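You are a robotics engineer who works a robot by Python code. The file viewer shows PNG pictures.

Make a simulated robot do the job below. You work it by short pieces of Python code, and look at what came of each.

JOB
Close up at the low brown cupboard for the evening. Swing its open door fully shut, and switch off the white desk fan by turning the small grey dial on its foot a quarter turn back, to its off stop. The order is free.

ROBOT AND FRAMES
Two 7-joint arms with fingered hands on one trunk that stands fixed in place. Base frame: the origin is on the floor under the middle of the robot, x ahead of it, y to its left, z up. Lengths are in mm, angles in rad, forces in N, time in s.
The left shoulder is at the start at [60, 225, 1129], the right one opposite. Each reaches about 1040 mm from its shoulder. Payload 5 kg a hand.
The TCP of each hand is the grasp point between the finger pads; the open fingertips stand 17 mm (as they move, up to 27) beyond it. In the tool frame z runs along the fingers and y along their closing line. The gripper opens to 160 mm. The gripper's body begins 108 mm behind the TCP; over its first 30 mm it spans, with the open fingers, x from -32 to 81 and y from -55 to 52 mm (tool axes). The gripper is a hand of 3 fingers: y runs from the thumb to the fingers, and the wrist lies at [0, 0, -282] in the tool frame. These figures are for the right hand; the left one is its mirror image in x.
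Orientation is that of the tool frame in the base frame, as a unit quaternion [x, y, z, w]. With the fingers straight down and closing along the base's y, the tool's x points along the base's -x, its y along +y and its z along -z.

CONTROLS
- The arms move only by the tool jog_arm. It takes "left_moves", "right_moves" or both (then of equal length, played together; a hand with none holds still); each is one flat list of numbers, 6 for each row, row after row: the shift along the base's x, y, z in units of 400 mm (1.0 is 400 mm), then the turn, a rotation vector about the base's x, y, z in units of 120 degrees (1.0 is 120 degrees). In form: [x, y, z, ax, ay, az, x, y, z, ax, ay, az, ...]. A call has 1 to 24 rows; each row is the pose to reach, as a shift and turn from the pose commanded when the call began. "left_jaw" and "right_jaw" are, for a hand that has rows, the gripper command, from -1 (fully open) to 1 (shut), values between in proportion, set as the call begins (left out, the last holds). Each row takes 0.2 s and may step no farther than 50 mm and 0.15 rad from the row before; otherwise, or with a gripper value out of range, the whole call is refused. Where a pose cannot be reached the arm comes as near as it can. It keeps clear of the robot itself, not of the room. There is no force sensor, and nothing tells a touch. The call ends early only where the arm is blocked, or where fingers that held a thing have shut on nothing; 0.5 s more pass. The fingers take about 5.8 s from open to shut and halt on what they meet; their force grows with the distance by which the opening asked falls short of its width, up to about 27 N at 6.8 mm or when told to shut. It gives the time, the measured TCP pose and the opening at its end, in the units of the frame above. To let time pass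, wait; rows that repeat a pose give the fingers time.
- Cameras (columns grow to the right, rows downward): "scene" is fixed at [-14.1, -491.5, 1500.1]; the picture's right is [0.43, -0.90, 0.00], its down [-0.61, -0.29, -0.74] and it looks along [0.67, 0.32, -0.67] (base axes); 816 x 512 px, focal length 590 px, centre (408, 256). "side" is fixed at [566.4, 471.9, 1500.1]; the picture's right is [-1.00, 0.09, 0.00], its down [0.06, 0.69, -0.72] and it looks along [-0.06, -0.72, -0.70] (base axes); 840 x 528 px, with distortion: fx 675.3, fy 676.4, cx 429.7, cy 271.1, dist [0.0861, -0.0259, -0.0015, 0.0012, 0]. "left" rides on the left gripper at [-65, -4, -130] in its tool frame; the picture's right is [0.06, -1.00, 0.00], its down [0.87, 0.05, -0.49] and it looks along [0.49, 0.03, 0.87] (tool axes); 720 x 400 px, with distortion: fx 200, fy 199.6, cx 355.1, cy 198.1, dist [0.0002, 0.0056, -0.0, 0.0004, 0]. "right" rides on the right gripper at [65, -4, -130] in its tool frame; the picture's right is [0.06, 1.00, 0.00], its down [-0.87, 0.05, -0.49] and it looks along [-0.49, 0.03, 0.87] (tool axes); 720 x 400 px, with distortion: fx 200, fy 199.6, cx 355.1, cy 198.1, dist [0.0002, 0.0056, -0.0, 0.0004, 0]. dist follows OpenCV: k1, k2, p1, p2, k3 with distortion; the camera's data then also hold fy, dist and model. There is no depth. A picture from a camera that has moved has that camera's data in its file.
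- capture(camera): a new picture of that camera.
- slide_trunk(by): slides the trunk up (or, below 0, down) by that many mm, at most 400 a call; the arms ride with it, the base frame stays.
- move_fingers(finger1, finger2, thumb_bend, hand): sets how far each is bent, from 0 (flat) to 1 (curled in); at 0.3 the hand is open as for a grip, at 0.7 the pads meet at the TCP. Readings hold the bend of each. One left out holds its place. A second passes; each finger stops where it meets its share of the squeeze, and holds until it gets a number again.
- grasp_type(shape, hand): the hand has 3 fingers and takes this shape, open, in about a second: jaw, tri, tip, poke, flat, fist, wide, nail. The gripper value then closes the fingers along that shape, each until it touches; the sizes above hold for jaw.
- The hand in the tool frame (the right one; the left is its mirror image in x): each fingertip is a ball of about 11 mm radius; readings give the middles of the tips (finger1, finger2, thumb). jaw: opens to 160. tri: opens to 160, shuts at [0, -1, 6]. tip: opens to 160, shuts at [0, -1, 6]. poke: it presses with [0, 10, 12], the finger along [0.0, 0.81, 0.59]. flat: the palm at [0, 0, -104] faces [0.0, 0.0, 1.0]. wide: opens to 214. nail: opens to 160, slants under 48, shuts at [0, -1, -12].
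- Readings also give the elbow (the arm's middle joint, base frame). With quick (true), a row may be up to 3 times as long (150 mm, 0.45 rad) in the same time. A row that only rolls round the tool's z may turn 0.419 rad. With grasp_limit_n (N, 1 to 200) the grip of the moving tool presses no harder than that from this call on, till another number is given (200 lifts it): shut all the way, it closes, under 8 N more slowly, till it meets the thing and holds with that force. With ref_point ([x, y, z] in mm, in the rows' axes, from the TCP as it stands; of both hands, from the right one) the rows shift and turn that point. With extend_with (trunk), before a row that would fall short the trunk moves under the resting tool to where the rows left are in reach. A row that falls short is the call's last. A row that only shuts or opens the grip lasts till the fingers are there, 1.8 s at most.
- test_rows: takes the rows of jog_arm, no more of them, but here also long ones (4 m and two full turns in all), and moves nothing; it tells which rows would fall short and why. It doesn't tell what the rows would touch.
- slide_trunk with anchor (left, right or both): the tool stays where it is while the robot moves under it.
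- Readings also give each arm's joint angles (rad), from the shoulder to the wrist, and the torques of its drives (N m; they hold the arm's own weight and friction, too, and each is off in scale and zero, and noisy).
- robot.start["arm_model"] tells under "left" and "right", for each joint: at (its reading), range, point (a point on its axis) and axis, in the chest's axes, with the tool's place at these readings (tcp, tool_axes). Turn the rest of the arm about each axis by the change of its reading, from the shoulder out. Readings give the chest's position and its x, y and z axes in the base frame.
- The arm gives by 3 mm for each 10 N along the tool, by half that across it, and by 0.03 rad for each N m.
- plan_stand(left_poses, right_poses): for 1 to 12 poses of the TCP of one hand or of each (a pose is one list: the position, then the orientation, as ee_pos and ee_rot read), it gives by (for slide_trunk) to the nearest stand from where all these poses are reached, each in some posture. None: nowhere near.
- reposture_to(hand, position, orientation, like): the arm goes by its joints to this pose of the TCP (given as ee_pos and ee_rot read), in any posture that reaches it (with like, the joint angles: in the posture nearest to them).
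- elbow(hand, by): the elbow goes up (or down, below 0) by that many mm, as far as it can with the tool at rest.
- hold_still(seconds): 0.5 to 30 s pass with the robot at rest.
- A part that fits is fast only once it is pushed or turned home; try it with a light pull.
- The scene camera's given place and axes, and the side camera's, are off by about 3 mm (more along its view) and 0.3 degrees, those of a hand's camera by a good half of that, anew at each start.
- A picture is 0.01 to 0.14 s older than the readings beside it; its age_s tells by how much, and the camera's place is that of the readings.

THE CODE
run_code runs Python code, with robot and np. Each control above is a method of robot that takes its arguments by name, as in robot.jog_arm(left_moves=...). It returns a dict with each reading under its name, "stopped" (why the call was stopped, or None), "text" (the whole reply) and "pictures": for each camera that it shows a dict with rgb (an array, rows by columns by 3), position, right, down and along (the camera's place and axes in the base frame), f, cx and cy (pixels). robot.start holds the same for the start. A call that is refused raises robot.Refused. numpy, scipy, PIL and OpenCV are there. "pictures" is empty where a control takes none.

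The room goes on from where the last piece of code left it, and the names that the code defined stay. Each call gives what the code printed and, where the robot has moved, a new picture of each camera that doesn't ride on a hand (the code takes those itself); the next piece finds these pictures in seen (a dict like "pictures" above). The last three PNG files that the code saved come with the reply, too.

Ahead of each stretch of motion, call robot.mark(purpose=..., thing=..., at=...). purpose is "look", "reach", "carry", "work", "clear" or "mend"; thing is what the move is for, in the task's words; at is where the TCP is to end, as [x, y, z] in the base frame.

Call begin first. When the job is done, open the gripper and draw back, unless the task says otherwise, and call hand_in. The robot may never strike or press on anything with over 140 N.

Request:
begin()

```text
The code runs in /workdir/runs/start0.
clock: 0.0
left_ee_pos: [524.6, 95.8, 1108.9]
left_ee_rot: [0.0, 1.0, 0.0, 0.001]
left_opening: 159.8
left_shape: jaw
left_bend: [0.3, 0.3, 0.3]
left_fingertips: [[-14.8, 91.0, 5.1], [15.3, 90.9, 6.4], [0.1, -91.7, 5.0]]
left_joint angles: [-0.517, 0.394, -0.113, 1.74, -0.693, 1.382, 1.726]
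left_joint torques: [-6.05, -16.14, 2.91, -9.98, 0.01, 0.03, 0.0]
left_elbow: [228.3, 261.7, 1495.5]
right_ee_pos: [584.5, -353.9, 1065.1]
right_ee_rot: [0.001, 1.0, 0.0, -0.001]
right_opening: 159.6
right_shape: jaw
right_bend: [0.3, 0.3, 0.3]
right_fingertips: [[15.0, 90.5, 6.7], [-13.9, 90.2, 6.7], [-0.9, -91.5, 4.6]]
right_joint angles: [0.194, 0.391, 0.138, 1.602, -0.829, 1.375, -1.848]
right_joint torques: [-7.29, -20.01, 1.3, -8.11, -0.01, -0.05, 0.36]
right_elbow: [248.4, -376.3, 1453.2]
trunk travel left (down, up): [-517.0, 73.0]
chest position: [-0.0, -0.9, 1129.2]
chest axes: [[1.0, 0.0, -0.0001], [0.0, 1.0, 0.0001], [0.0001, -0.0001, 1.0]]
at 0 s; pictures: scene, side
```

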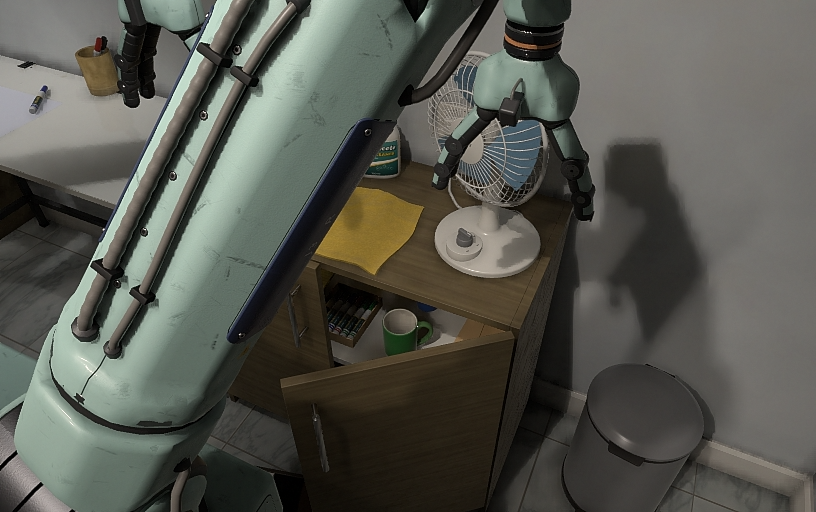

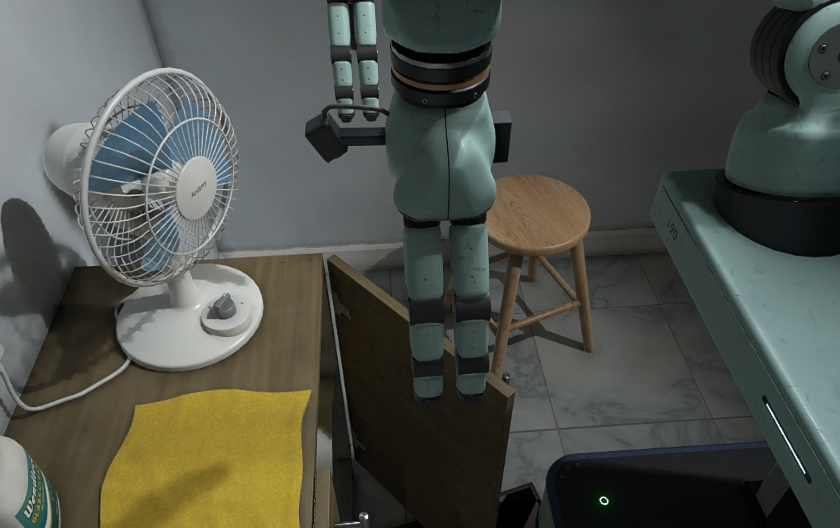

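```python
import numpy as np, cv2
from PIL import Image
S=robot.start
print(S.keys())
print(S['arm_model'])
for k,v in S['pictures'].items():
    print(k,{a:b for a,b in v.items() if a!='rgb'})
P={}
for c in ['scene','side','left','right']:
    r=robot.capture(camera=c)
    P[c]=r['pictures'][c]
print({a:b for a,b in P['right'].items() if a!='rgb'})
def crop(p,x0,y0,x1,y1,s,name):
    im=p['rgb'] if isinstance(p,dict) else p
    im=np.asarray(im).astype(np.uint8)[y0:y1,x0:x1]
    im=cv2.resize(im,None,fx=s,fy=s,interpolation=cv2.INTER_CUBIC)
    Image.fromarray(im).save(name)
crop(P['left'],0,0,720,400,2,'l.png')
crop(P['right'],0,0,720,400,2,'r.png')
crop(P['scene'],420,190,560,290,8,'a.png')
```

```text
dict_keys(['stopped', 'text', 'clock', 'left_ee_pos', 'left_ee_rot', 'left_opening', 'left_shape', 'left_bend', 'left_fingertips', 'left_joint angles', 'left_joint torques', 'left_elbow', 'right_ee_pos', 'right_ee_rot', 'right_opening', 'right_shape', 'right_bend', 'right_fingertips', 'right_joint angles', 'right_joint torques', 'right_elbow', 'trunk travel left (down, up)', 'chest position', 'chest axes', 'pictures', 'arm_model'])
{'left': {'at': [-0.51662, 0.39444, -0.11414, 1.7394, -0.69342, 1.38265, 1.72683], 'range': [[-2.25147, 2.25147], [-1.46608, 2.05949], [-2.56563, 2.56563], [0.03491, 2.56563], [-2.86234, 2.86234], [-2.86234, 2.86234], [-3.00197, 3.00197]], 'point': [[59.9, 166.3, -160.4], [59.9, 224.9, 0.1], [100.2, 241.5, 112.4], [227.3, 262.4, 365.3], [334.5, 210.4, 355.4], [523.3, 95.0, 261.7], [523.3, 95.0, 191.6]], 'axis': [[-0.0001, 0.343, 0.9394], [0.494, 0.8167, -0.2982], [-0.3341, -0.1383, -0.9324], [0.3993, 0.8753, -0.2729], [-0.7856, 0.4801, 0.3903], [0.1345, 0.8554, 0.5002], [-0.0002, 0.0001, 1.0]], 'slides': [False, False, False, False, False, False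, False], 'tcp': [523.3, 95.0, -20.1], 'tool_axes': [[-1.0, 0.0001, -0.0002], [0.0001, 1.0, -0.0001], [0.0002, -0.0001, -1.0]]}, 'right': {'at': [0.19303, 0.39095, 0.13718, 1.60239, -0.82903, 1.37584, -1.8483], 'range': [[-2.25147, 2.25147], [-1.46608, 2.05949], [-2.56563, 2.56563], [0.03491, 2.56563], [-2.86234, 2.86234], [-2.86234, 2.86234], [-3.00197, 3.00197]], 'point': [[59.9, -166.2, -160.3], [59.9, -224.8, 0.1], [105.0, -271.2, 101.7], [246.1, -376.1, 324.6], [365.0, -379.4, 312.2], [584.3, -354.8, 217.3], [584.3, -354.7, 147.3]], 'axis': [[0.0001, 0.3429, -0.9394], [0.1918, 0.9219, 0.3365], [0.3739, -0.3857, 0.8435], [0.0659, 0.9182, 0.3906], [0.9129, 0.1026, -0.3952], [0.2379, 0.8328, -0.4999], [0.0003, 0.0002, -1.0]], 'slides': [False, False, False, False, False, False, False], 'tcp': [584.4, -354.7, -64.5], 'tool_axes': [[-1.0, 0.0006, -0.0003], [0.0006, 1.0, 0.0002], [0.0003, 0.0002, -1.0]]}}
scene {'position': array([ -14.1, -491.5, 1500.1]), 'right': array([ 0.429 , -0.9033,  0.    ]), 'down': array([-0.6071, -0.2883, -0.7405]), 'along': array([ 0.6689,  0.3177, -0.6721]), 'f': 589.7, 'cx': 408.0, 'cy': 256.0, 'age_s': 0.107}
right {'position': array([ 520.6, -358.9, 1195.6]), 'right': array([-0.0611,  0.9981, -0.0013]), 'down': array([0.8691, 0.0539, 0.4917]), 'along': array([ 0.4909,  0.0289, -0.8707]), 'f': 200.0, 'cx': 355.1, 'cy': 198.1, 'fy': 199.6, 'dist': array([ 0.0002,  0.0056, -0.    ,  0.0004,  0.    ]), 'model': 'radial', 'age_s': 0.113}
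left {'position': array([ 587.5,   89.6, 1238.8]), 'right': array([-6.140e-02, -9.982e-01, -5.000e-04]), 'down': array([-0.8694,  0.0533,  0.4911]), 'along': array([-0.4901,  0.0305, -0.8711]), 'f': 200.0, 'cx': 355.1, 'cy': 198.1, 'fy': 199.6, 'dist': array([ 0.0002,  0.0056, -0.    ,  0.0004,  0.    ]), 'model': 'radial', 'age_s': 0.104}
side {'position': array([ 566.4,  471.9, 1500.1]), 'right': array([-0.9962,  0.0876,  0.    ]), 'down': array([ 0.061 ,  0.6935, -0.7179]), 'along': array([-0.0629, -0.7151, -0.6962]), 'f': 675.3, 'cx': 429.7, 'cy': 271.1, 'fy': 676.4, 'dist': array([ 0.0861, -0.0259, -0.0015,  0.0012,  0.    ]), 'model': 'radial', 'age_s': 0.116}
{'position': array([ 520.6, -358.9, 1195.6]), 'right': array([-0.0611,  0.9981, -0.0013]), 'down': array([0.8691, 0.0539, 0.4917]), 'along': array([ 0.4909,  0.0289, -0.8707]), 'f': 200.0, 'cx': 355.1, 'cy': 198.1, 'fy': 199.6, 'dist': array([ 0.0002,  0.0056, -0.    ,  0.0004,  0.    ]), 'model': 'radial', 'age_s': 0.113}
at 0 s; pictures: l.png, r.png, a.png
```

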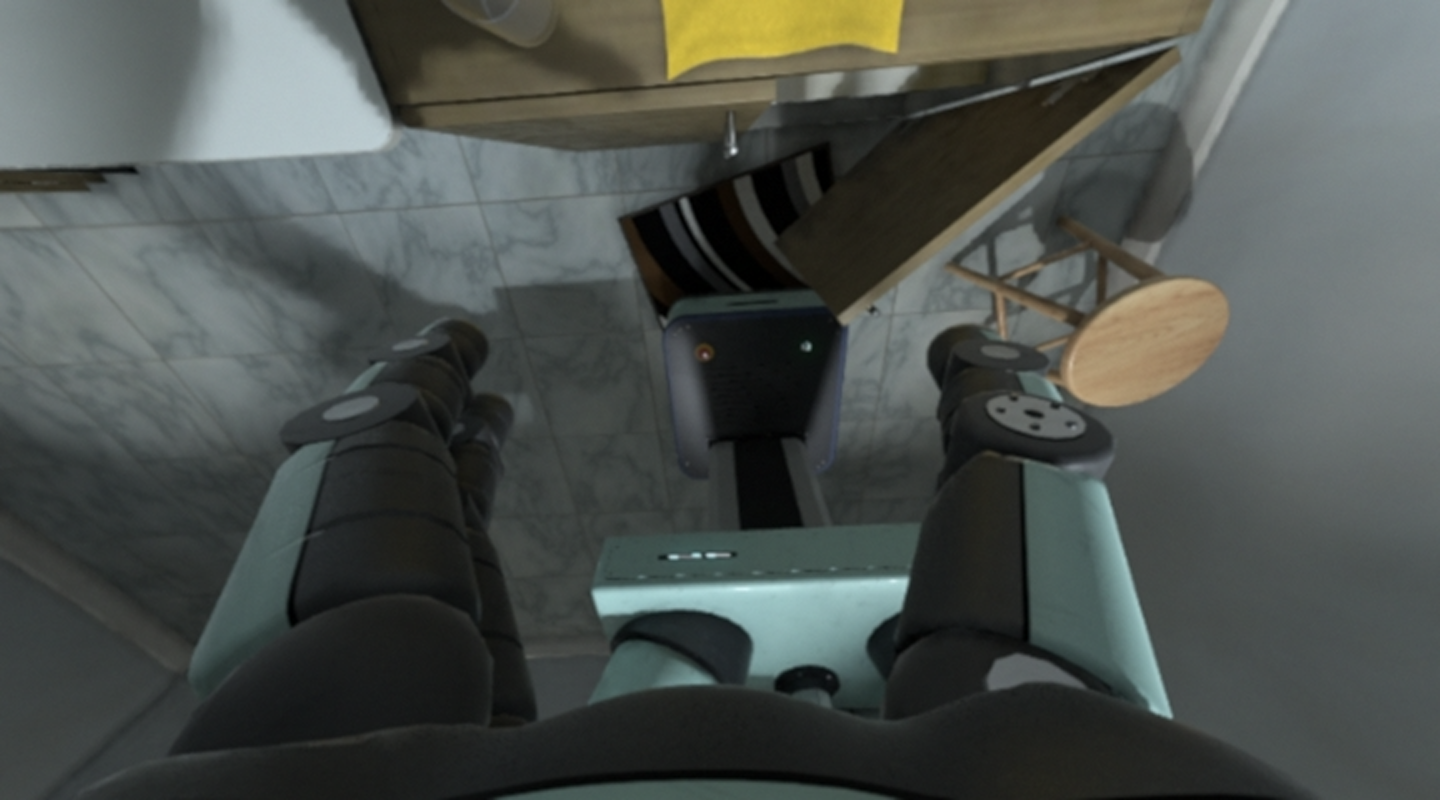

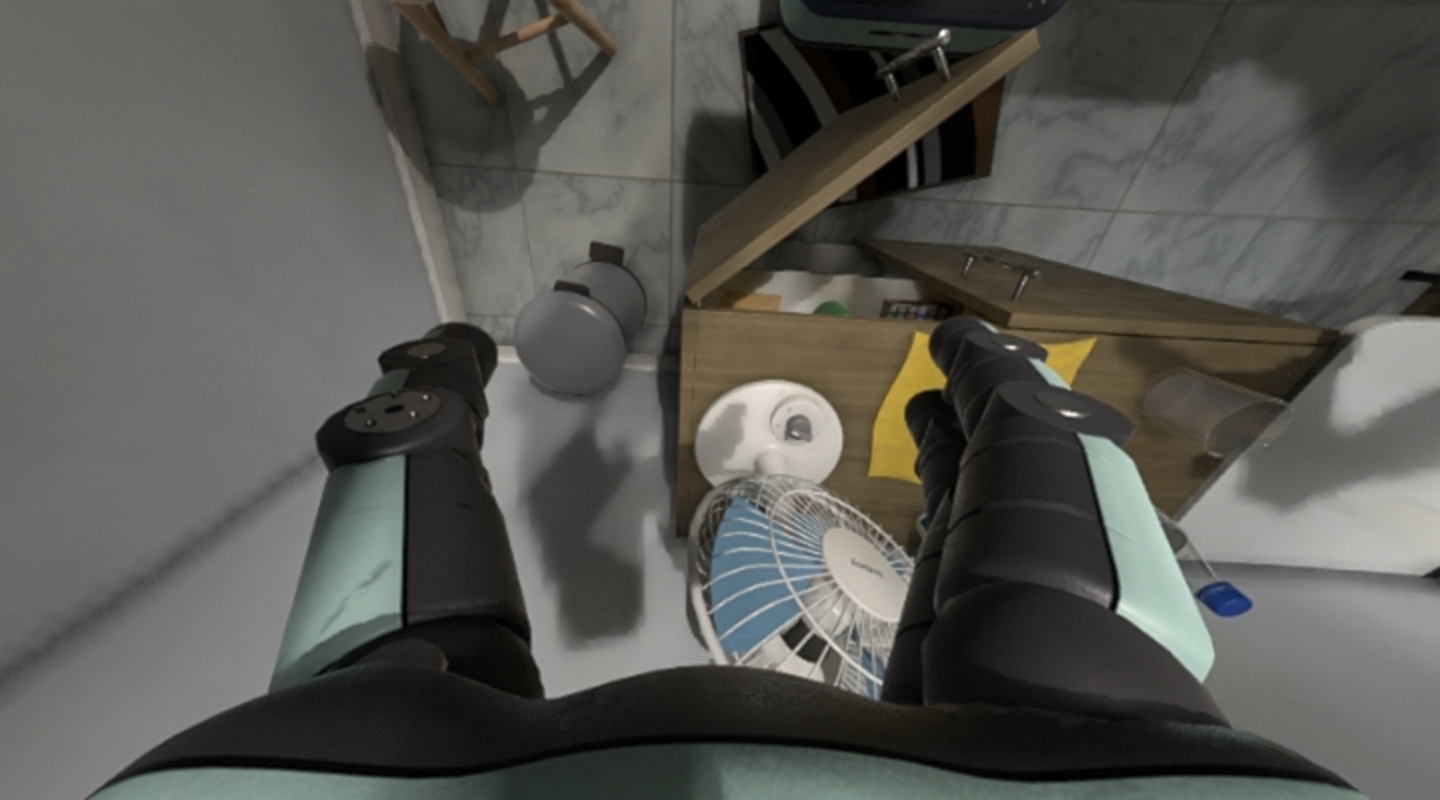

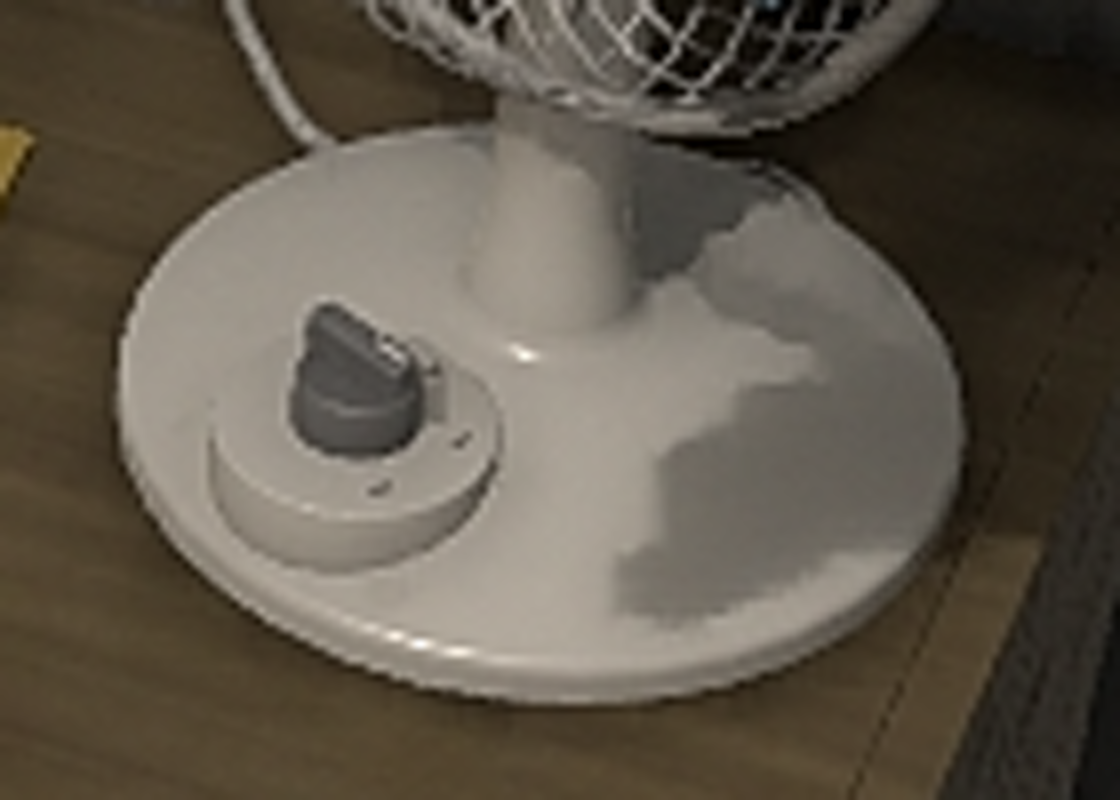

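```python
def avg(c,n=8):
    ims=[];p=None
    for i in range(n):
        p=robot.capture(camera=c)['pictures'][c]
        ims.append(np.asarray(p['rgb']).astype(float))
    q=dict(p);q['rgb']=np.clip(np.mean(ims,0),0,255).round().astype(np.uint8);q['all']=ims
    return q
A={c:avg(c) for c in ['scene','side','left','right']}
def cropg(p,x0,y0,x1,y1,s,name,step=10,gain=1.0,pts=None):
    im=p['rgb'] if isinstance(p,dict) else p
    im=np.clip(np.asarray(im).astype(float)[y0:y1,x0:x1]*gain,0,255).astype(np.uint8)
    im=cv2.resize(im,None,fx=s,fy=s,interpolation=cv2.INTER_CUBIC)
    im=np.ascontiguousarray(im)
    for x in range((x0//step+1)*step,x1,step):
        X=int((x-x0+0.5)*s); cv2.line(im,(X,0),(X,8),(255,255,0),1); cv2.putText(im,str(x),(X-12,20),0,0.38,(255,255,0),1)
    for y in range((y0//step+1)*step,y1,step):
        Y=int((y-y0+0.5)*s); cv2.line(im,(0,Y),(8,Y),(255,255,0),1); cv2.putText(im,str(y),(10,Y+4),0,0.38,(255,255,0),1)
    if pts is not None:
        for u,v in pts:
            cv2.circle(im,(int(round((u-x0+0.5)*s)),int(round((v-y0+0.5)*s))),2,(255,0,0),-1)
    Image.fromarray(im).save(name)
cropg(A['side'],190,280,265,345,14,'a.png')
cropg(A['scene'],440,218,490,268,18,'b.png')
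cropg(A['right'],370,185,430,240,16,'c.png')
```

```text
at 0 s; pictures: a.png, b.png, c.png
```

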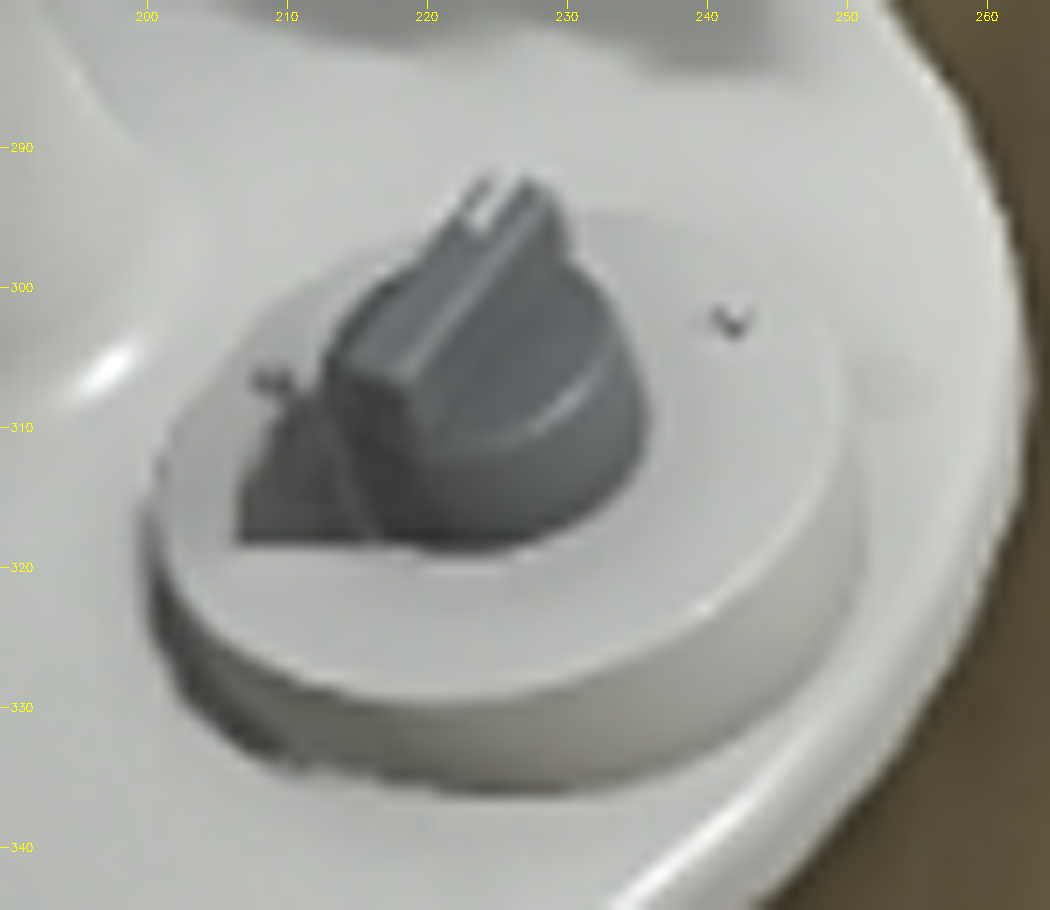

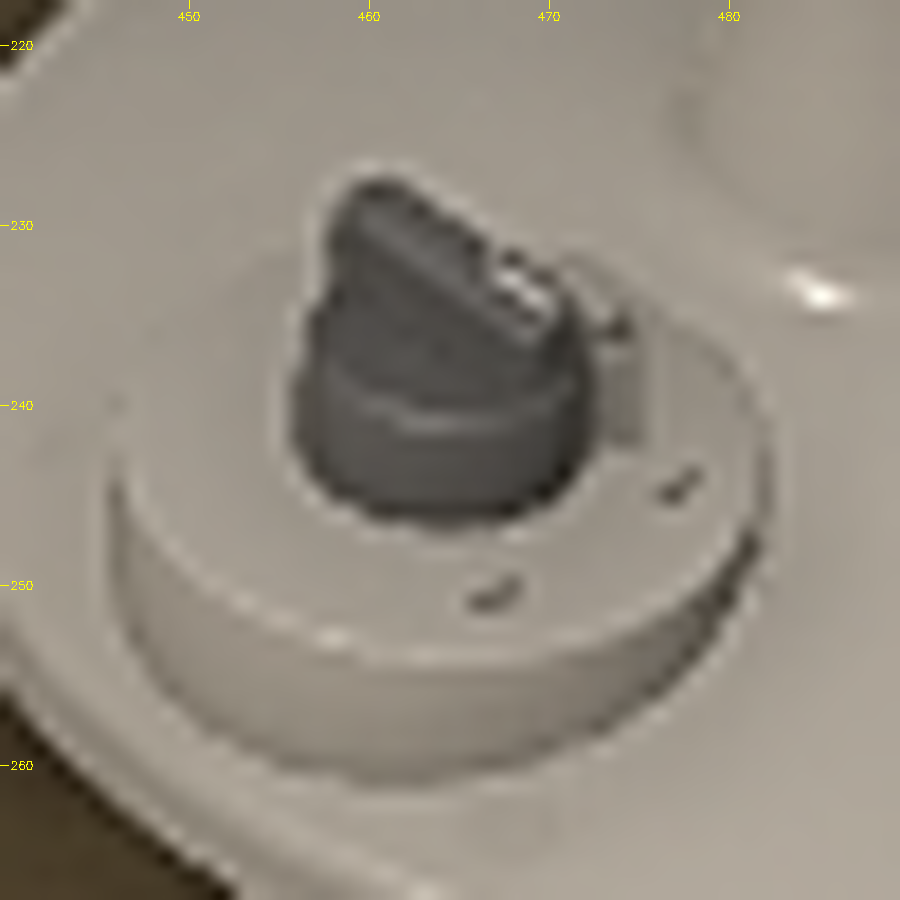

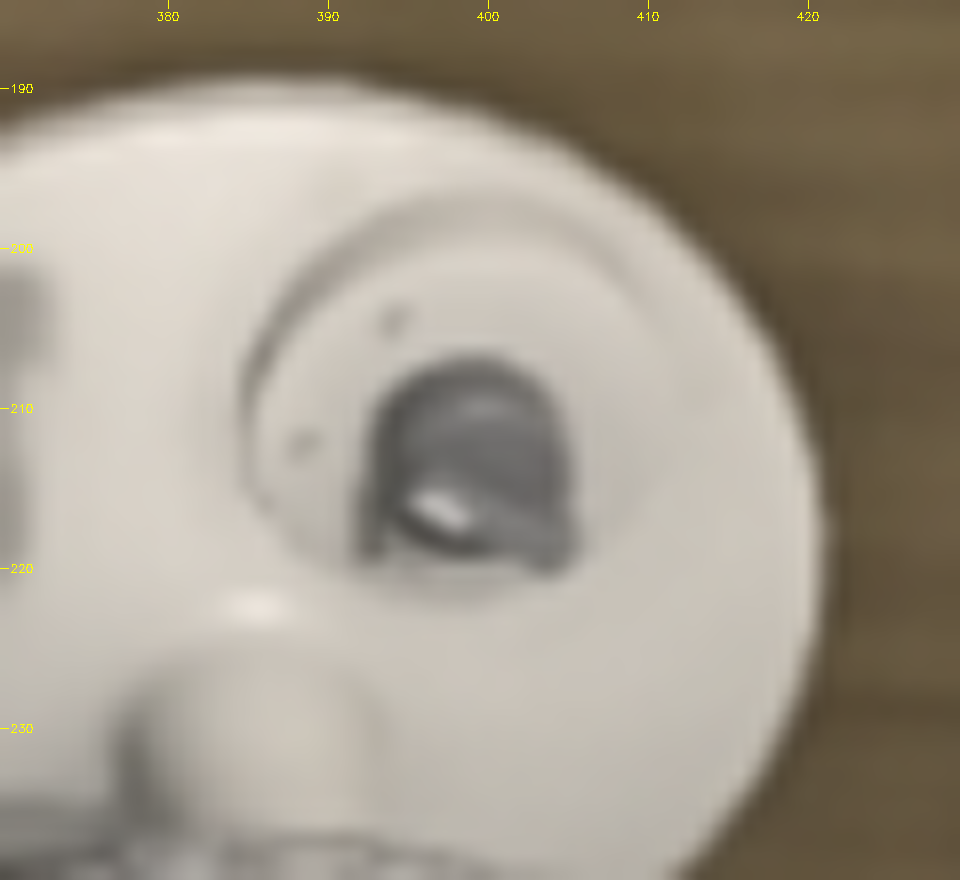

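```python
def ray(p,u,v):
    fx=p['f'];fy=p.get('fy',fx)
    K=np.array([[fx,0,p['cx']],[0,fy,p['cy']],[0,0,1.]])
    d=np.array(p.get('dist',np.zeros(5)),float)
    x,y=cv2.undistortPoints(np.array([[[u,v]]],float),K,d)[0,0]
    r=np.array(p['right'])*x+np.array(p['down'])*y+np.array(p['along'])
    return np.array(p['position'],float),r/np.linalg.norm(r)
def proj(p,X):
    X=np.atleast_2d(np.array(X,float))
    fx=p['f'];fy=p.get('fy',fx)
    K=np.array([[fx,0,p['cx']],[0,fy,p['cy']],[0,0,1.]])
    d=np.array(p.get('dist',np.zeros(5)),float)
    Rm=np.array([p['right'],p['down'],p['along']],float)
    Xc=(X-np.array(p['position']))@Rm.T
    return cv2.projectPoints(Xc,np.zeros(3),np.zeros(3),K,d)[0][:,0]
def tri(*obs):
    M=np.zeros((3,3));b=np.zeros(3);rs=[]
    for p,u,v in obs:
        o,r=ray(p,u,v);Q=np.eye(3)-np.outer(r,r);M+=Q;b+=Q@o;rs.append((o,Q))
    X=np.linalg.solve(M,b)
    return X.round(1),[round(float(np.linalg.norm(Q@(X-o))),1) for o,Q in rs]
def onz(p,u,v,z):
    o,r=ray(p,u,v);return (o+r*(z-o[2])/r[2]).round(1)
sc,sd,lf,rt=A['scene'],A['side'],A['left'],A['right']
print('pointer',tri((sc,468.6,233.5),(sd,224.5,294),(rt,397,216.3)))
print('pointer 2',tri((sc,468.6,233.5),(sd,224.5,294)))
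print('ridge back',tri((sc,460,228.3),(sd,216,305.8),(rt,404,219)))
print('mark A',tri((sc,467,250.5),(sd,241.7,302.5),(rt,394,204.5)))
print('mark B',tri((sc,477.2,244.5),(rt,388.4,212.2)))
print('mark C',tri((sc,473.6,235.6),(sd,209,306.7)))
cropg(sc,260,240,560,512,4,'a.png',20,1.6)
cropg(sd,290,230,560,528,3,'b.png',20,1.6)
cropg(rt,320,0,680,200,4,'c.png',20,1.4)
```

```text
pointer (array([ 799.7, -235.1,  788.1]), [4.2, 3.7, 4.9])
pointer 2 (array([ 800.2, -232.2,  791.1]), [2.6, 2.6])
ridge back (array([ 809.2, -214.7,  785.7]), [4.9, 4.0, 5.7])
mark A (array([ 781.1, -241. ,  762.6]), [4.3, 3.5, 4.9])
mark B (array([ 793.7, -255. ,  773.7]), [3.5, 3.5])
mark C (array([ 827.9, -233.7,  765.3]), [2.6, 2.6])
at 0 s; pictures: a.png, b.png, c.png
```

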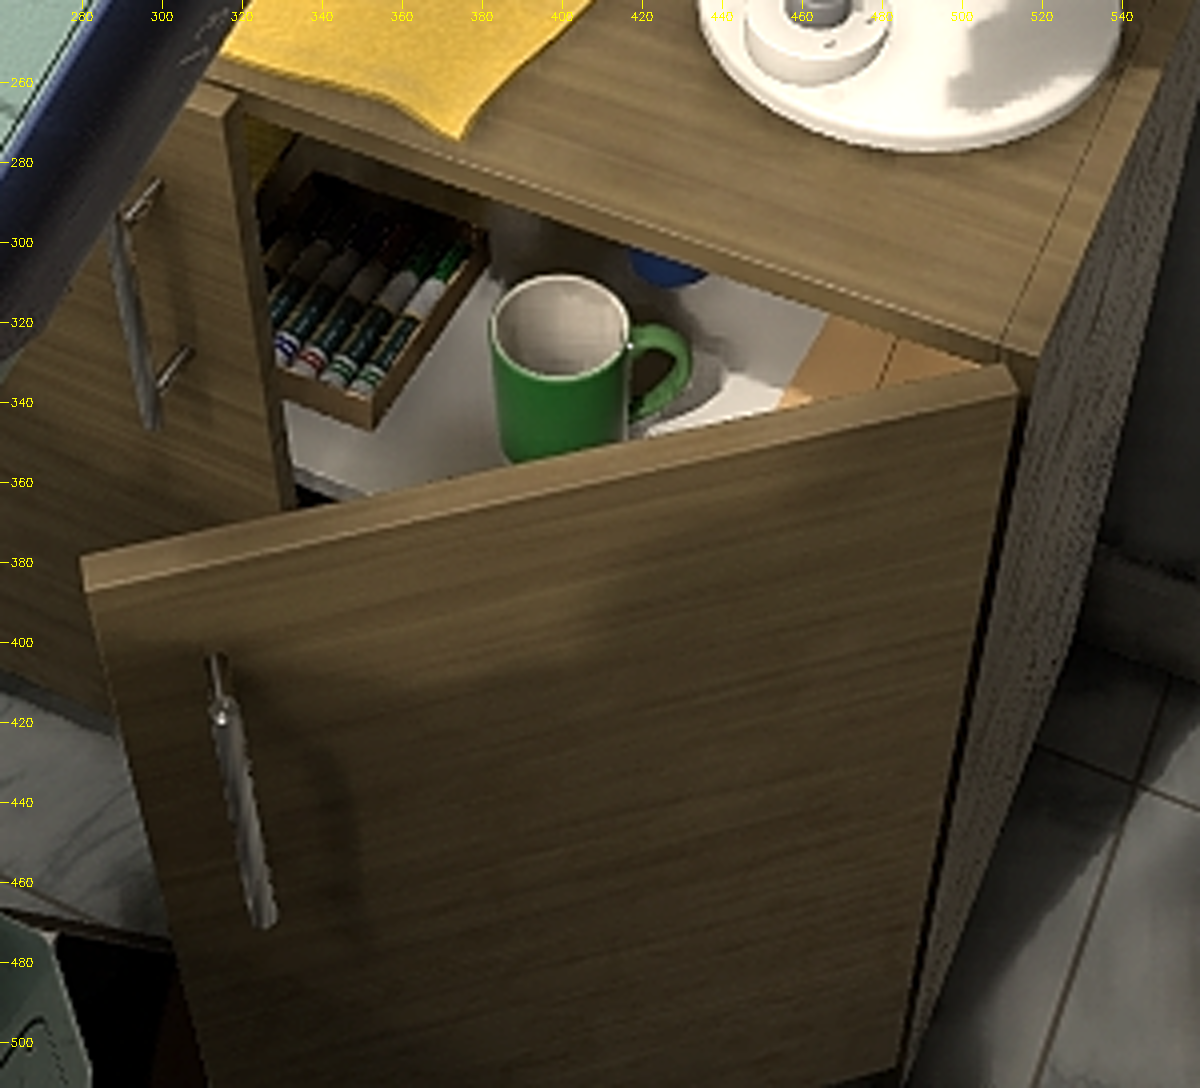

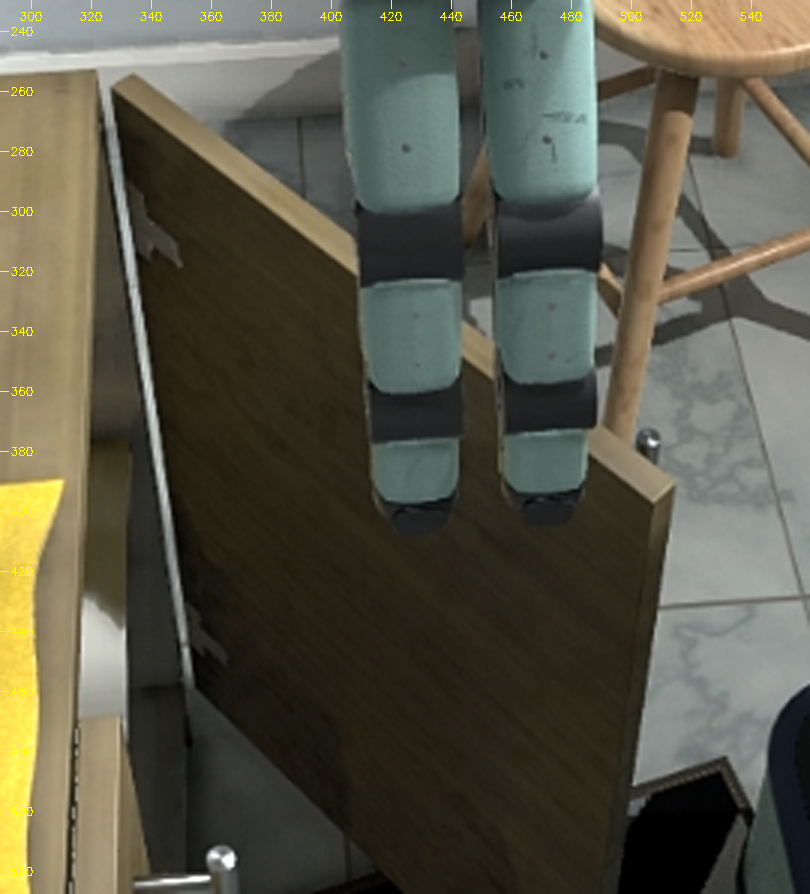

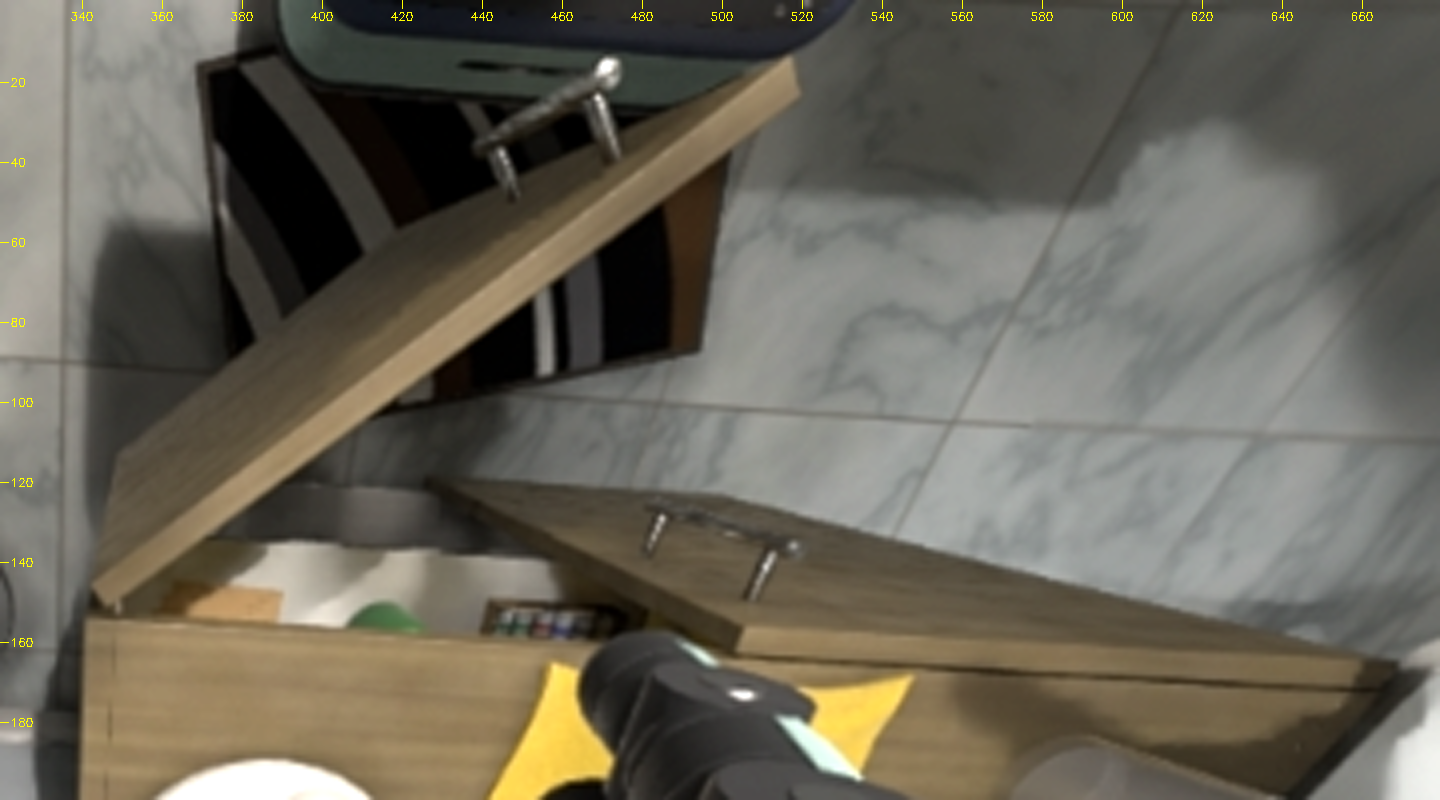

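```python
def px(x0,y0,s,X,Y): return (x0+X/s-0.5,y0+Y/s-0.5)
fs=lambda X,Y:px(260,240,4,X,Y); fd=lambda X,Y:px(290,230,3,X,Y); fr=lambda X,Y:px(320,0,4,X,Y); fl=lambda X,Y:px(0,0,2,X,Y)
OB={
'door_free_out':[('scene',*fs(86,593)),('side',*fd(676,485)),('right',*fr(792,57)),('left',*fl(846,324))],
'door_free_in':[('scene',*fs(81,557)),('side',*fd(655,503)),('right',*fr(801,96)),('left',*fl(838,315))],
'door_hinge_out':[('scene',*fs(1016,392)),('side',*fd(133,74)),('right',*fr(92,588)),('left',*fl(1181,55))],
'door_hinge_in':[('scene',*fs(1002,365)),('side',*fd(113,88)),('right',*fr(105,607)),('left',*fl(1174,47))],
'cup_corner':[('scene',*fs(1038,357)),('side',*fd(97,70)),('right',*fr(86,618)),('left',*fl(1194,33))],
'shut_out':[('scene',*fs(224,117)),('side',*fd(121,716)),('right',*fr(742,625)),('left',*fl(775,100))],
'shut_in':[('scene',*fs(240,95)),('side',*fd(80,718)),('right',*fr(735,654)),('left',*fl(775,80))],
'handle_top':[('scene',*fs(223,711)),('side',*fd(649,440)),('right',*fr(608,72))],
'handle2_top':[('side',*fd(221,858)),('right',*fr(792,546)),('left',*fl(731,151))],
'cloth_corner':[('scene',*fs(459,139)),('side',*fd(64,480)),('right',*fr(553,662)),('left',*fl(897,52))],
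'pointer':[('scene',468.6,233.5),('side',224.5,294),('right',397,216.3)],
'markA':[('scene',467,250.5),('side',241.7,302.5),('right',394,204.5)],
'markB':[('scene',477.2,244.5),('right',388.4,212.2)],
'markC':[('scene',473.6,235.6),('side',209,306.7)],
}
for k,o in OB.items():
    print(k,tri(*[(A[c],u,v) for c,u,v in o]))
from scipy.optimize import least_squares
from scipy.spatial.transform import Rotation as R
cams=['scene','side','left','right']
def adj(p,d):
    q=dict(p);Rm=R.from_rotvec(d[3:]).as_matrix()
    q['position']=np.array(p['position'])+d[:3]
    for k in ['right','down','along']: q[k]=Rm@np.array(p[k])
    return q
names=list(OB)
X0=np.array([tri(*[(A[c],u,v) for c,u,v in OB[k]])[0] for k in names])
def res(x):
    D=x[:24].reshape(4,6);X=x[24:].reshape(-1,3);r=[]
    C={c:adj(A[c],D[i]) for i,c in enumerate(cams)}
    for i,k in enumerate(names):
        for c,u,v in OB[k]:
            r+=list((proj(C[c],X[i])[0]-[u,v])/0.6)
    for i,c in enumerate(cams):
        s=1 if i<2 else 0.6
        r+=list(D[i,:3]/(3*s))+list(D[i,3:]/(0.0052*s))
    return np.array(r)
sol=least_squares(res,np.r_[np.zeros(24),X0.ravel()],x_scale=np.r_[np.tile([1,1,1,.002,.002,.002],4),np.ones(X0.size)])
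D=sol.x[:24].reshape(4,6);XX=dict(zip(names,sol.x[24:].reshape(-1,3).round(1)))
print(D.round(4),sol.cost,len(sol.fun))
for k in names: print(k,XX[k])
C={c:adj(A[c],D[i]) for i,c in enumerate(cams)}
```

```text
door_free_out (array([396.9, -78.3, 721.8]), [3.1, 2.0, 2.2, 2.4])
door_free_in (array([409.5, -67.5, 722.5]), [3.3, 1.2, 2.7, 2.5])
door_hinge_out (array([ 652.3, -378.4,  722.4]), [4.0, 3.2, 4.7, 3.0])
door_hinge_in (array([ 662.1, -369. ,  722.6]), [4.2, 3.5, 5.2, 1.7])
cup_corner (array([ 670.4, -380.9,  724.8]), [3.3, 4.5, 5.3, 2.5])
shut_out (array([650.6,  18.1, 720. ]), [3.5, 3.2, 4.3, 2.0])
shut_in (array([667.1,  18.9, 721.9]), [2.8, 3.6, 3.0, 2.2])
handle_top (array([ 395. , -136.8,  678.2]), [3.0, 3.0, 3.6])
handle2_top (array([610.7,  61.6, 672.1]), [5.2, 2.4, 4.0])
cloth_corner (array([677.4, -96.7, 731.8]), [3.4, 3.6, 3.9, 0.3])
pointer (array([ 799.7, -235.1,  788.1]), [4.2, 3.7, 4.9])
markA (array([ 781.1, -241. ,  762.6]), [4.3, 3.5, 4.9])
markB (array([ 793.7, -255. ,  773.7]), [3.5, 3.5])
markC (array([ 827.9, -233.7,  765.3]), [2.6, 2.6])
[[-8.8430e-01 -1.9012e+00  1.8962e+00 -2.8000e-03  2.8000e-03 -1.5000e-03]
 [-1.1164e+00 -1.0741e+00 -2.2830e+00  1.7000e-03  4.3000e-03  8.0000e-04]
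 [ 8.8300e-02  1.6350e-01  7.8600e-01 -6.0000e-04 -4.0000e-04 -4.8000e-03]
 [ 6.3190e-01  9.0760e-01 -6.4660e-01  1.2000e-03 -2.6000e-03  3.3000e-03]] 25.312116695606996 120
door_free_out [395.  -78.2 719.1]
door_free_in [407.5 -67.8 720.2]
door_hinge_out [ 651.6 -380.2  720. ]
door_hinge_in [ 661.1 -370.   719.7]
cup_corner [ 669.4 -382.2  721.7]
shut_out [649.6  17.7 717.9]
shut_in [666.1  18.4 719.8]
handle_top [ 393.7 -137.1  675. ]
handle2_top [609.9  62.  673.4]
cloth_corner [676.8 -97.5 729.4]
pointer [ 799.1 -235.5  785.5]
markA [ 780.4 -241.4  759.8]
markB [ 803.9 -252.9  760.9]
markC [ 826.8 -237.   759.6]
at 0 s; pictures: none, as the robot has not moved
```

```python
cropg(sc,400,30,600,290,4,'a.png',20,1.2)
cropg(sd,20,50,290,390,3,'b.png',20,1.1)
cropg(rt,330,180,480,360,6,'c.png',20,1.1)
print([float(np.abs(a-A['side']['all'][0])[90:270,80:240].mean()) for a in A['side']['all']])
```

```text
[0.0, 0.8268287037037036, 0.8284027777777778, 0.8303356481481482, 0.8294560185185185, 0.8322685185185185, 0.8311921296296296, 0.8307407407407408]
at 0 s; pictures: a.png, b.png, c.png
```

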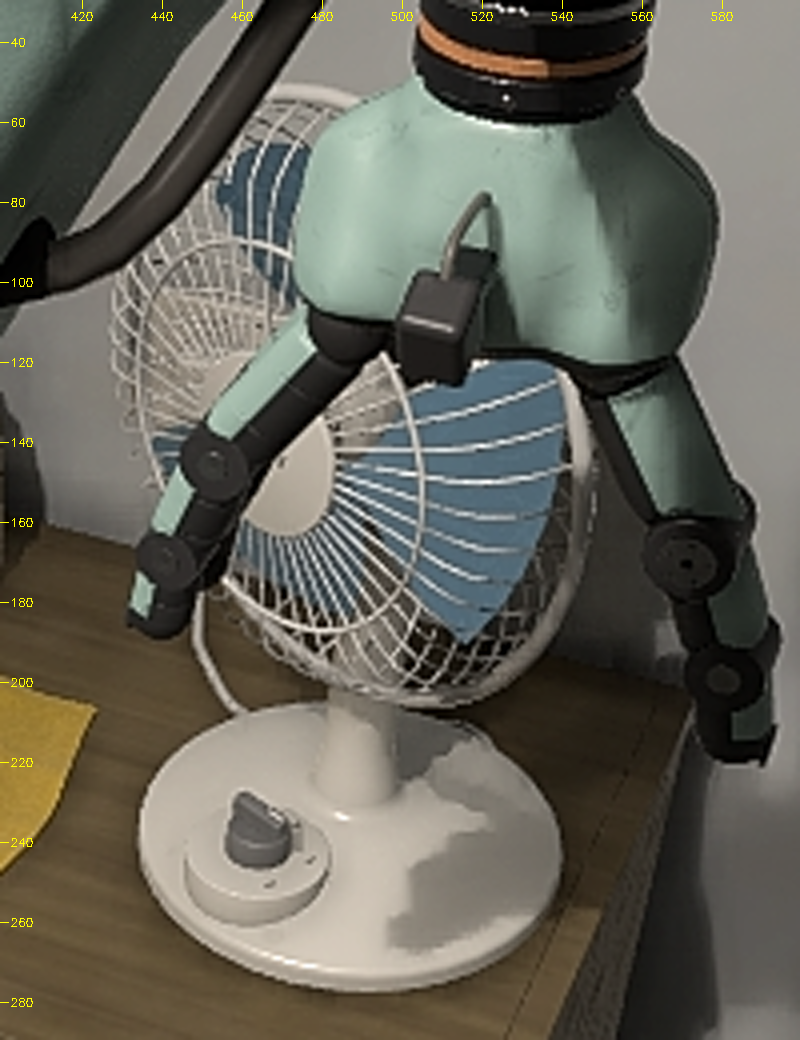

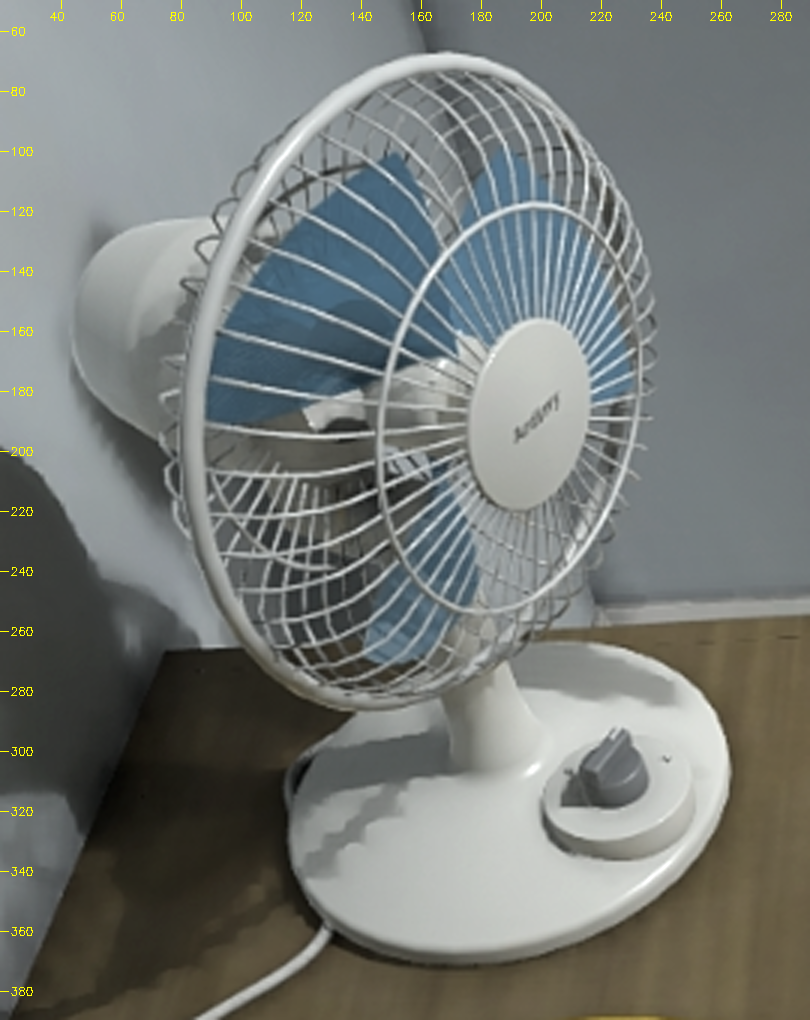

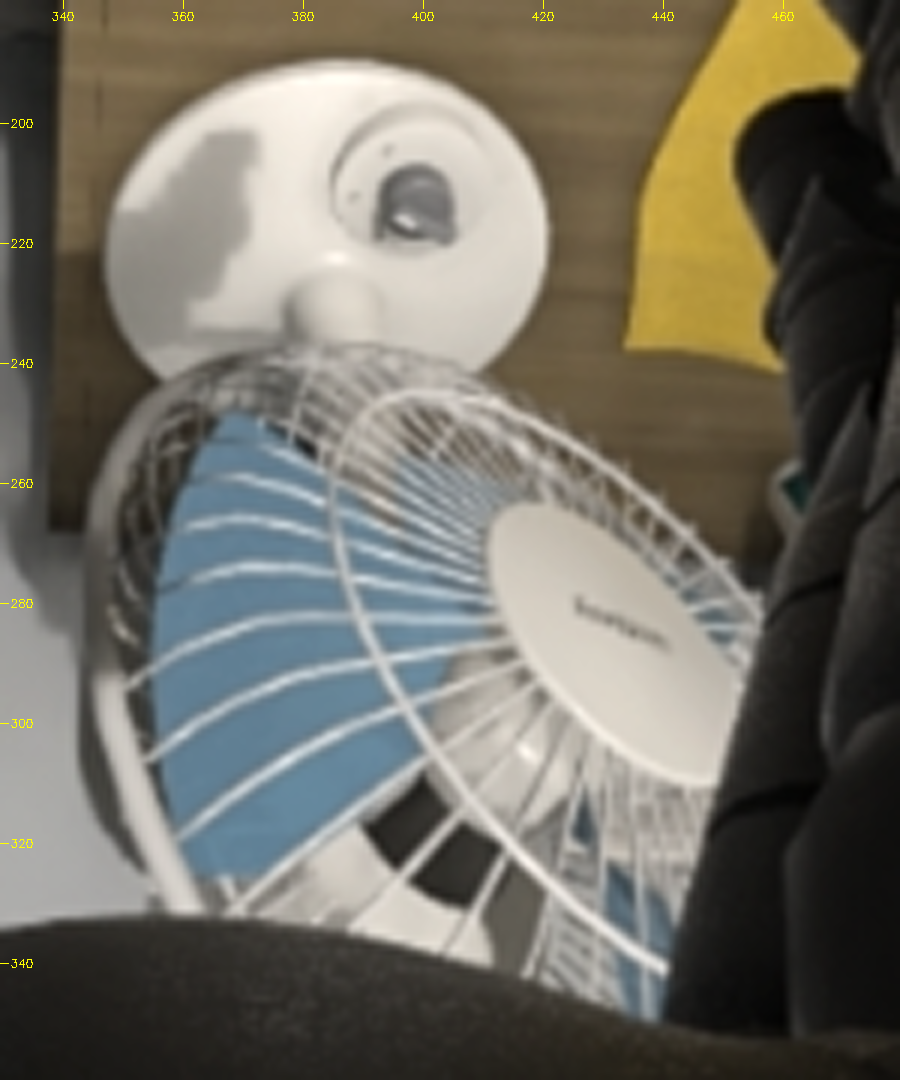

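```python
gs=lambda X,Y:px(400,30,4,X,Y); gd=lambda X,Y:px(20,50,3,X,Y); gr=lambda X,Y:px(330,180,6,X,Y)
print('logo',tri((C['side'],*gd(536,418)),(C['right'],*gr(622,624))))
def circ(c,n,r,N=360):
    n=np.array(n,float);n/=np.linalg.norm(n)
    a=np.cross(n,[0,0,1.]) if abs(n[2])<0.9 else np.array([1.,0,0]);a/=np.linalg.norm(a);b=np.cross(n,a)
    t=np.linspace(0,2*np.pi,N);return np.array(c)+r*(np.outer(np.cos(t),a)+np.outer(np.sin(t),b))
def dcurve(uv,pts):
    a=uv[:-1];d=uv[1:]-a;out=[]
    for p in pts:
        t=np.clip(((p-a)*d).sum(1)/(d*d).sum(1),0,1);out.append(np.linalg.norm(a+d*t[:,None]-p,axis=1).min())
    return out
def fitc(obs,x0,flat=False):
    def nn(x): return [0,0,1] if flat else [np.cos(x[4])*np.cos(x[5]),np.sin(x[4])*np.cos(x[5]),np.sin(x[5])]
    def f(x):
        cc=circ(x[:3],nn(x),x[3]);r=[]
        for c,pts in obs: r+=dcurve(proj(c,cc),np.array(pts))
        return r
    s=least_squares(f,x0,x_scale=[1,1,1,1]+([] if flat else [.01,.01]))
    return s.x.round(3),np.abs(s.fun).max().round(2)
ring=[(C['side'],[gd(*p) for p in [(535,204),(600,235),(638,340),(625,460),(560,575),(485,612),(410,570),(380,450),(400,330),(460,240)]]),
(C['right'],[gr(*p) for p in [(415,392),(350,430),(333,510),(360,630),(450,790),(590,920),(660,968),(560,445),(690,548)]]),
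(C['scene'],[gs(*p) for p in [(230,241),(165,275),(140,360),(160,470),(240,595),(320,632),(400,585),(423,490),(400,385)]])]
print('ring',fitc(ring,[830,-235,950,70,2.7,0.1]))
rim=[(C['side'],[gd(*p) for p in [(445,62),(350,105),(260,200),(205,330),(195,460),(230,600),(300,680),(380,704),(530,90)]]),
(C['right'],[gr(*p) for p in [(100,620),(110,700),(180,890),(120,470),(170,395)]]),
(C['scene'],[gs(*p) for p in [(300,92),(240,108),(580,450),(575,560),(520,660),(430,702),(568,380)]])]
print('rim',fitc(rim,[860,-250,950,120,2.7,0.1]))
foot=[(C['side'],[gd(*p) for p in [(289,840),(330,915),(450,953),(600,925),(700,840),(728,760),(690,680),(580,643)]]),
(C['scene'],[gs(*p) for p in [(141,840),(180,750),(260,707),(500,745),(560,840),(520,925),(370,978),(220,940)]])]
print('foot',fitc(foot,[850,-250,735,95],True))
ed=lambda X,Y:px(190,280,14,X,Y); es=lambda X,Y:px(440,218,18,X,Y); er=lambda X,Y:px(370,185,16,X,Y)
boss=[(C['side'],[ed(*p) for p in [(162,500),(200,620),(300,685),(430,705),(600,675),(710,605),(820,490),(845,400),(600,212),(330,265)]]),
(C['scene'],[es(*p) for p in [(115,450),(160,540),(250,610),(335,640),(480,660),(620,632),(735,545),(765,460),(700,335)]])]
print('boss',fitc(boss,[803,-227,760,35],True))
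for nm,p in [('pointer end L',ed(492,177)),('pointer end R',ed(545,187)),('back L',ed(338,362)),('back R',ed(405,378))]:
    print(nm,onz(C['side'],*p,785))
for nm,p in [('s pointer end near',es(535,335)),('s pointer end far',es(570,300)),('s back near',es(345,200)),('s back far',es(392,178))]:
    print(nm,onz(C['scene'],*p,785))
print('ridge back',tri((C['scene'],*es(368,192)),(C['side'],*ed(372,370))))
```

```text
logo (array([ 786.5, -217.7,  987.4]), [0.5, 0.5])
ring (array([ 7.93139e+02, -2.21888e+02,  9.87834e+02,  8.34740e+01,
        2.70600e+00,  1.00000e-03]), np.float64(1.29))
rim (array([ 8.26113e+02, -2.37555e+02,  9.86899e+02,  1.30547e+02,
        2.70200e+00,  3.00000e-03]), np.float64(1.73))
foot (array([ 860.901, -252.865,  735.209,  105.068]), np.float64(1.84))
boss (array([ 802.412, -226.218,  758.38 ,   34.651]), np.float64(0.48))
pointer end L [ 799.7 -239.9  785. ]
pointer end R [ 794.1 -237.9  785. ]
back L [ 811.7 -214.6  785. ]
back R [ 804.7 -211.8  785. ]
s pointer end near [ 793.2 -238.8  785. ]
s pointer end far [ 800.  -240.1  785. ]
s back near [ 805.1 -212.9  785. ]
s back far [ 810.7 -216.   785. ]
ridge back (array([ 808.5, -214.2,  784. ]), [0.0, 0.0])
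at 0 s; pictures: none, as the robot has not moved
```

```python
pR=np.array(S['right_ee_pos']);RR=R.from_quat(S['right_ee_rot']).as_matrix()
pL=np.array(S['left_ee_pos']);RL=R.from_quat(S['left_ee_rot']).as_matrix()
def ontool(cam,uv,p,Rm,ax,val):
    o,r=ray(cam,*uv);o=Rm.T@(o-p);r=Rm.T@r
    return (o+r*(val-o[ax])/r[ax]).round(1)
for nm,uv,x in [('f base',gs(345,325),27),('f mid',gs(213,462),27),('f dist',gs(168,562),27),('t mid',gs(686,562),12),('t dist',gs(722,680),12),
   ('body L',gs(294,250),0),('body L2',gs(305,160),0),('body L3',gs(335,115),0),('body R',gs(718,230),0),('body R2',gs(705,300),0),('body R3',gs(690,155),0),('neck L',gs(414,60),0),('neck R',gs(646,70),0)]:
    print(nm,ontool(C['scene'],uv,pR,RR,0,x))
for nm,uv in [('b L',(387,150)),('b R',(496,150)),('cam',(306,130)),('cam2',(328,162)),('cam3',(328,108)),('box',(512,115)),('box2',(509,162)),('neck',(391,70)),('neck',(492,70)),('w',(382,15)),('w',(501,15))]:
    print(nm,ontool(C['side'],uv,pL,RL,1,0))
tp=np.array(S['right_fingertips'])@RR.T+pR
cropg(sc,420,90,620,240,6,'a.png',20,2.0,pts=proj(C['scene'],tp))
tp=np.array(S['left_fingertips'])@RL.T+pL
cropg(sd,390,300,510,420,8,'b.png',20,1.8,pts=proj(C['side'],tp))
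tp=np.array(S['right_fingertips'])@RR.T+pR
cropg(rt,130,130,610,330,3,'c.png',20,2.0,pts=proj(C['right'],tp))
```

```text
f base [  27.    35.4 -113.8]
f mid [ 27.   71.8 -60.2]
f dist [ 27.   84.7 -20.8]
t mid [ 12.  -67.6 -56.1]
t dist [ 12.  -85.1 -20. ]
body L [   0.    61.1 -118.4]
body L2 [   0.    60.  -145.8]
body L3 [   0.    52.5 -160.3]
body R [   0.   -55.3 -149.6]
body R2 [  -0.   -55.8 -129.5]
body R3 [   0.   -44.4 -168.1]
neck L [   0.    32.  -179.4]
neck R [   0.   -29.2 -187.9]
b L [ -35.3    0.  -135.6]
b R [  37.2    0.  -131.7]
cam [ -85.7    0.  -152.9]
cam2 [ -74.5    0.  -128.2]
cam3 [ -70.4    0.  -167.8]
box [  45.5    0.  -157.6]
box2 [  46.9    0.  -121.6]
neck [ -30.7   -0.  -191.5]
neck [  30.3    0.  -189. ]
w [ -34.6    0.  -224.4]
w [  32.9    0.  -222.1]
at 0 s; pictures: a.png, b.png, c.png
```

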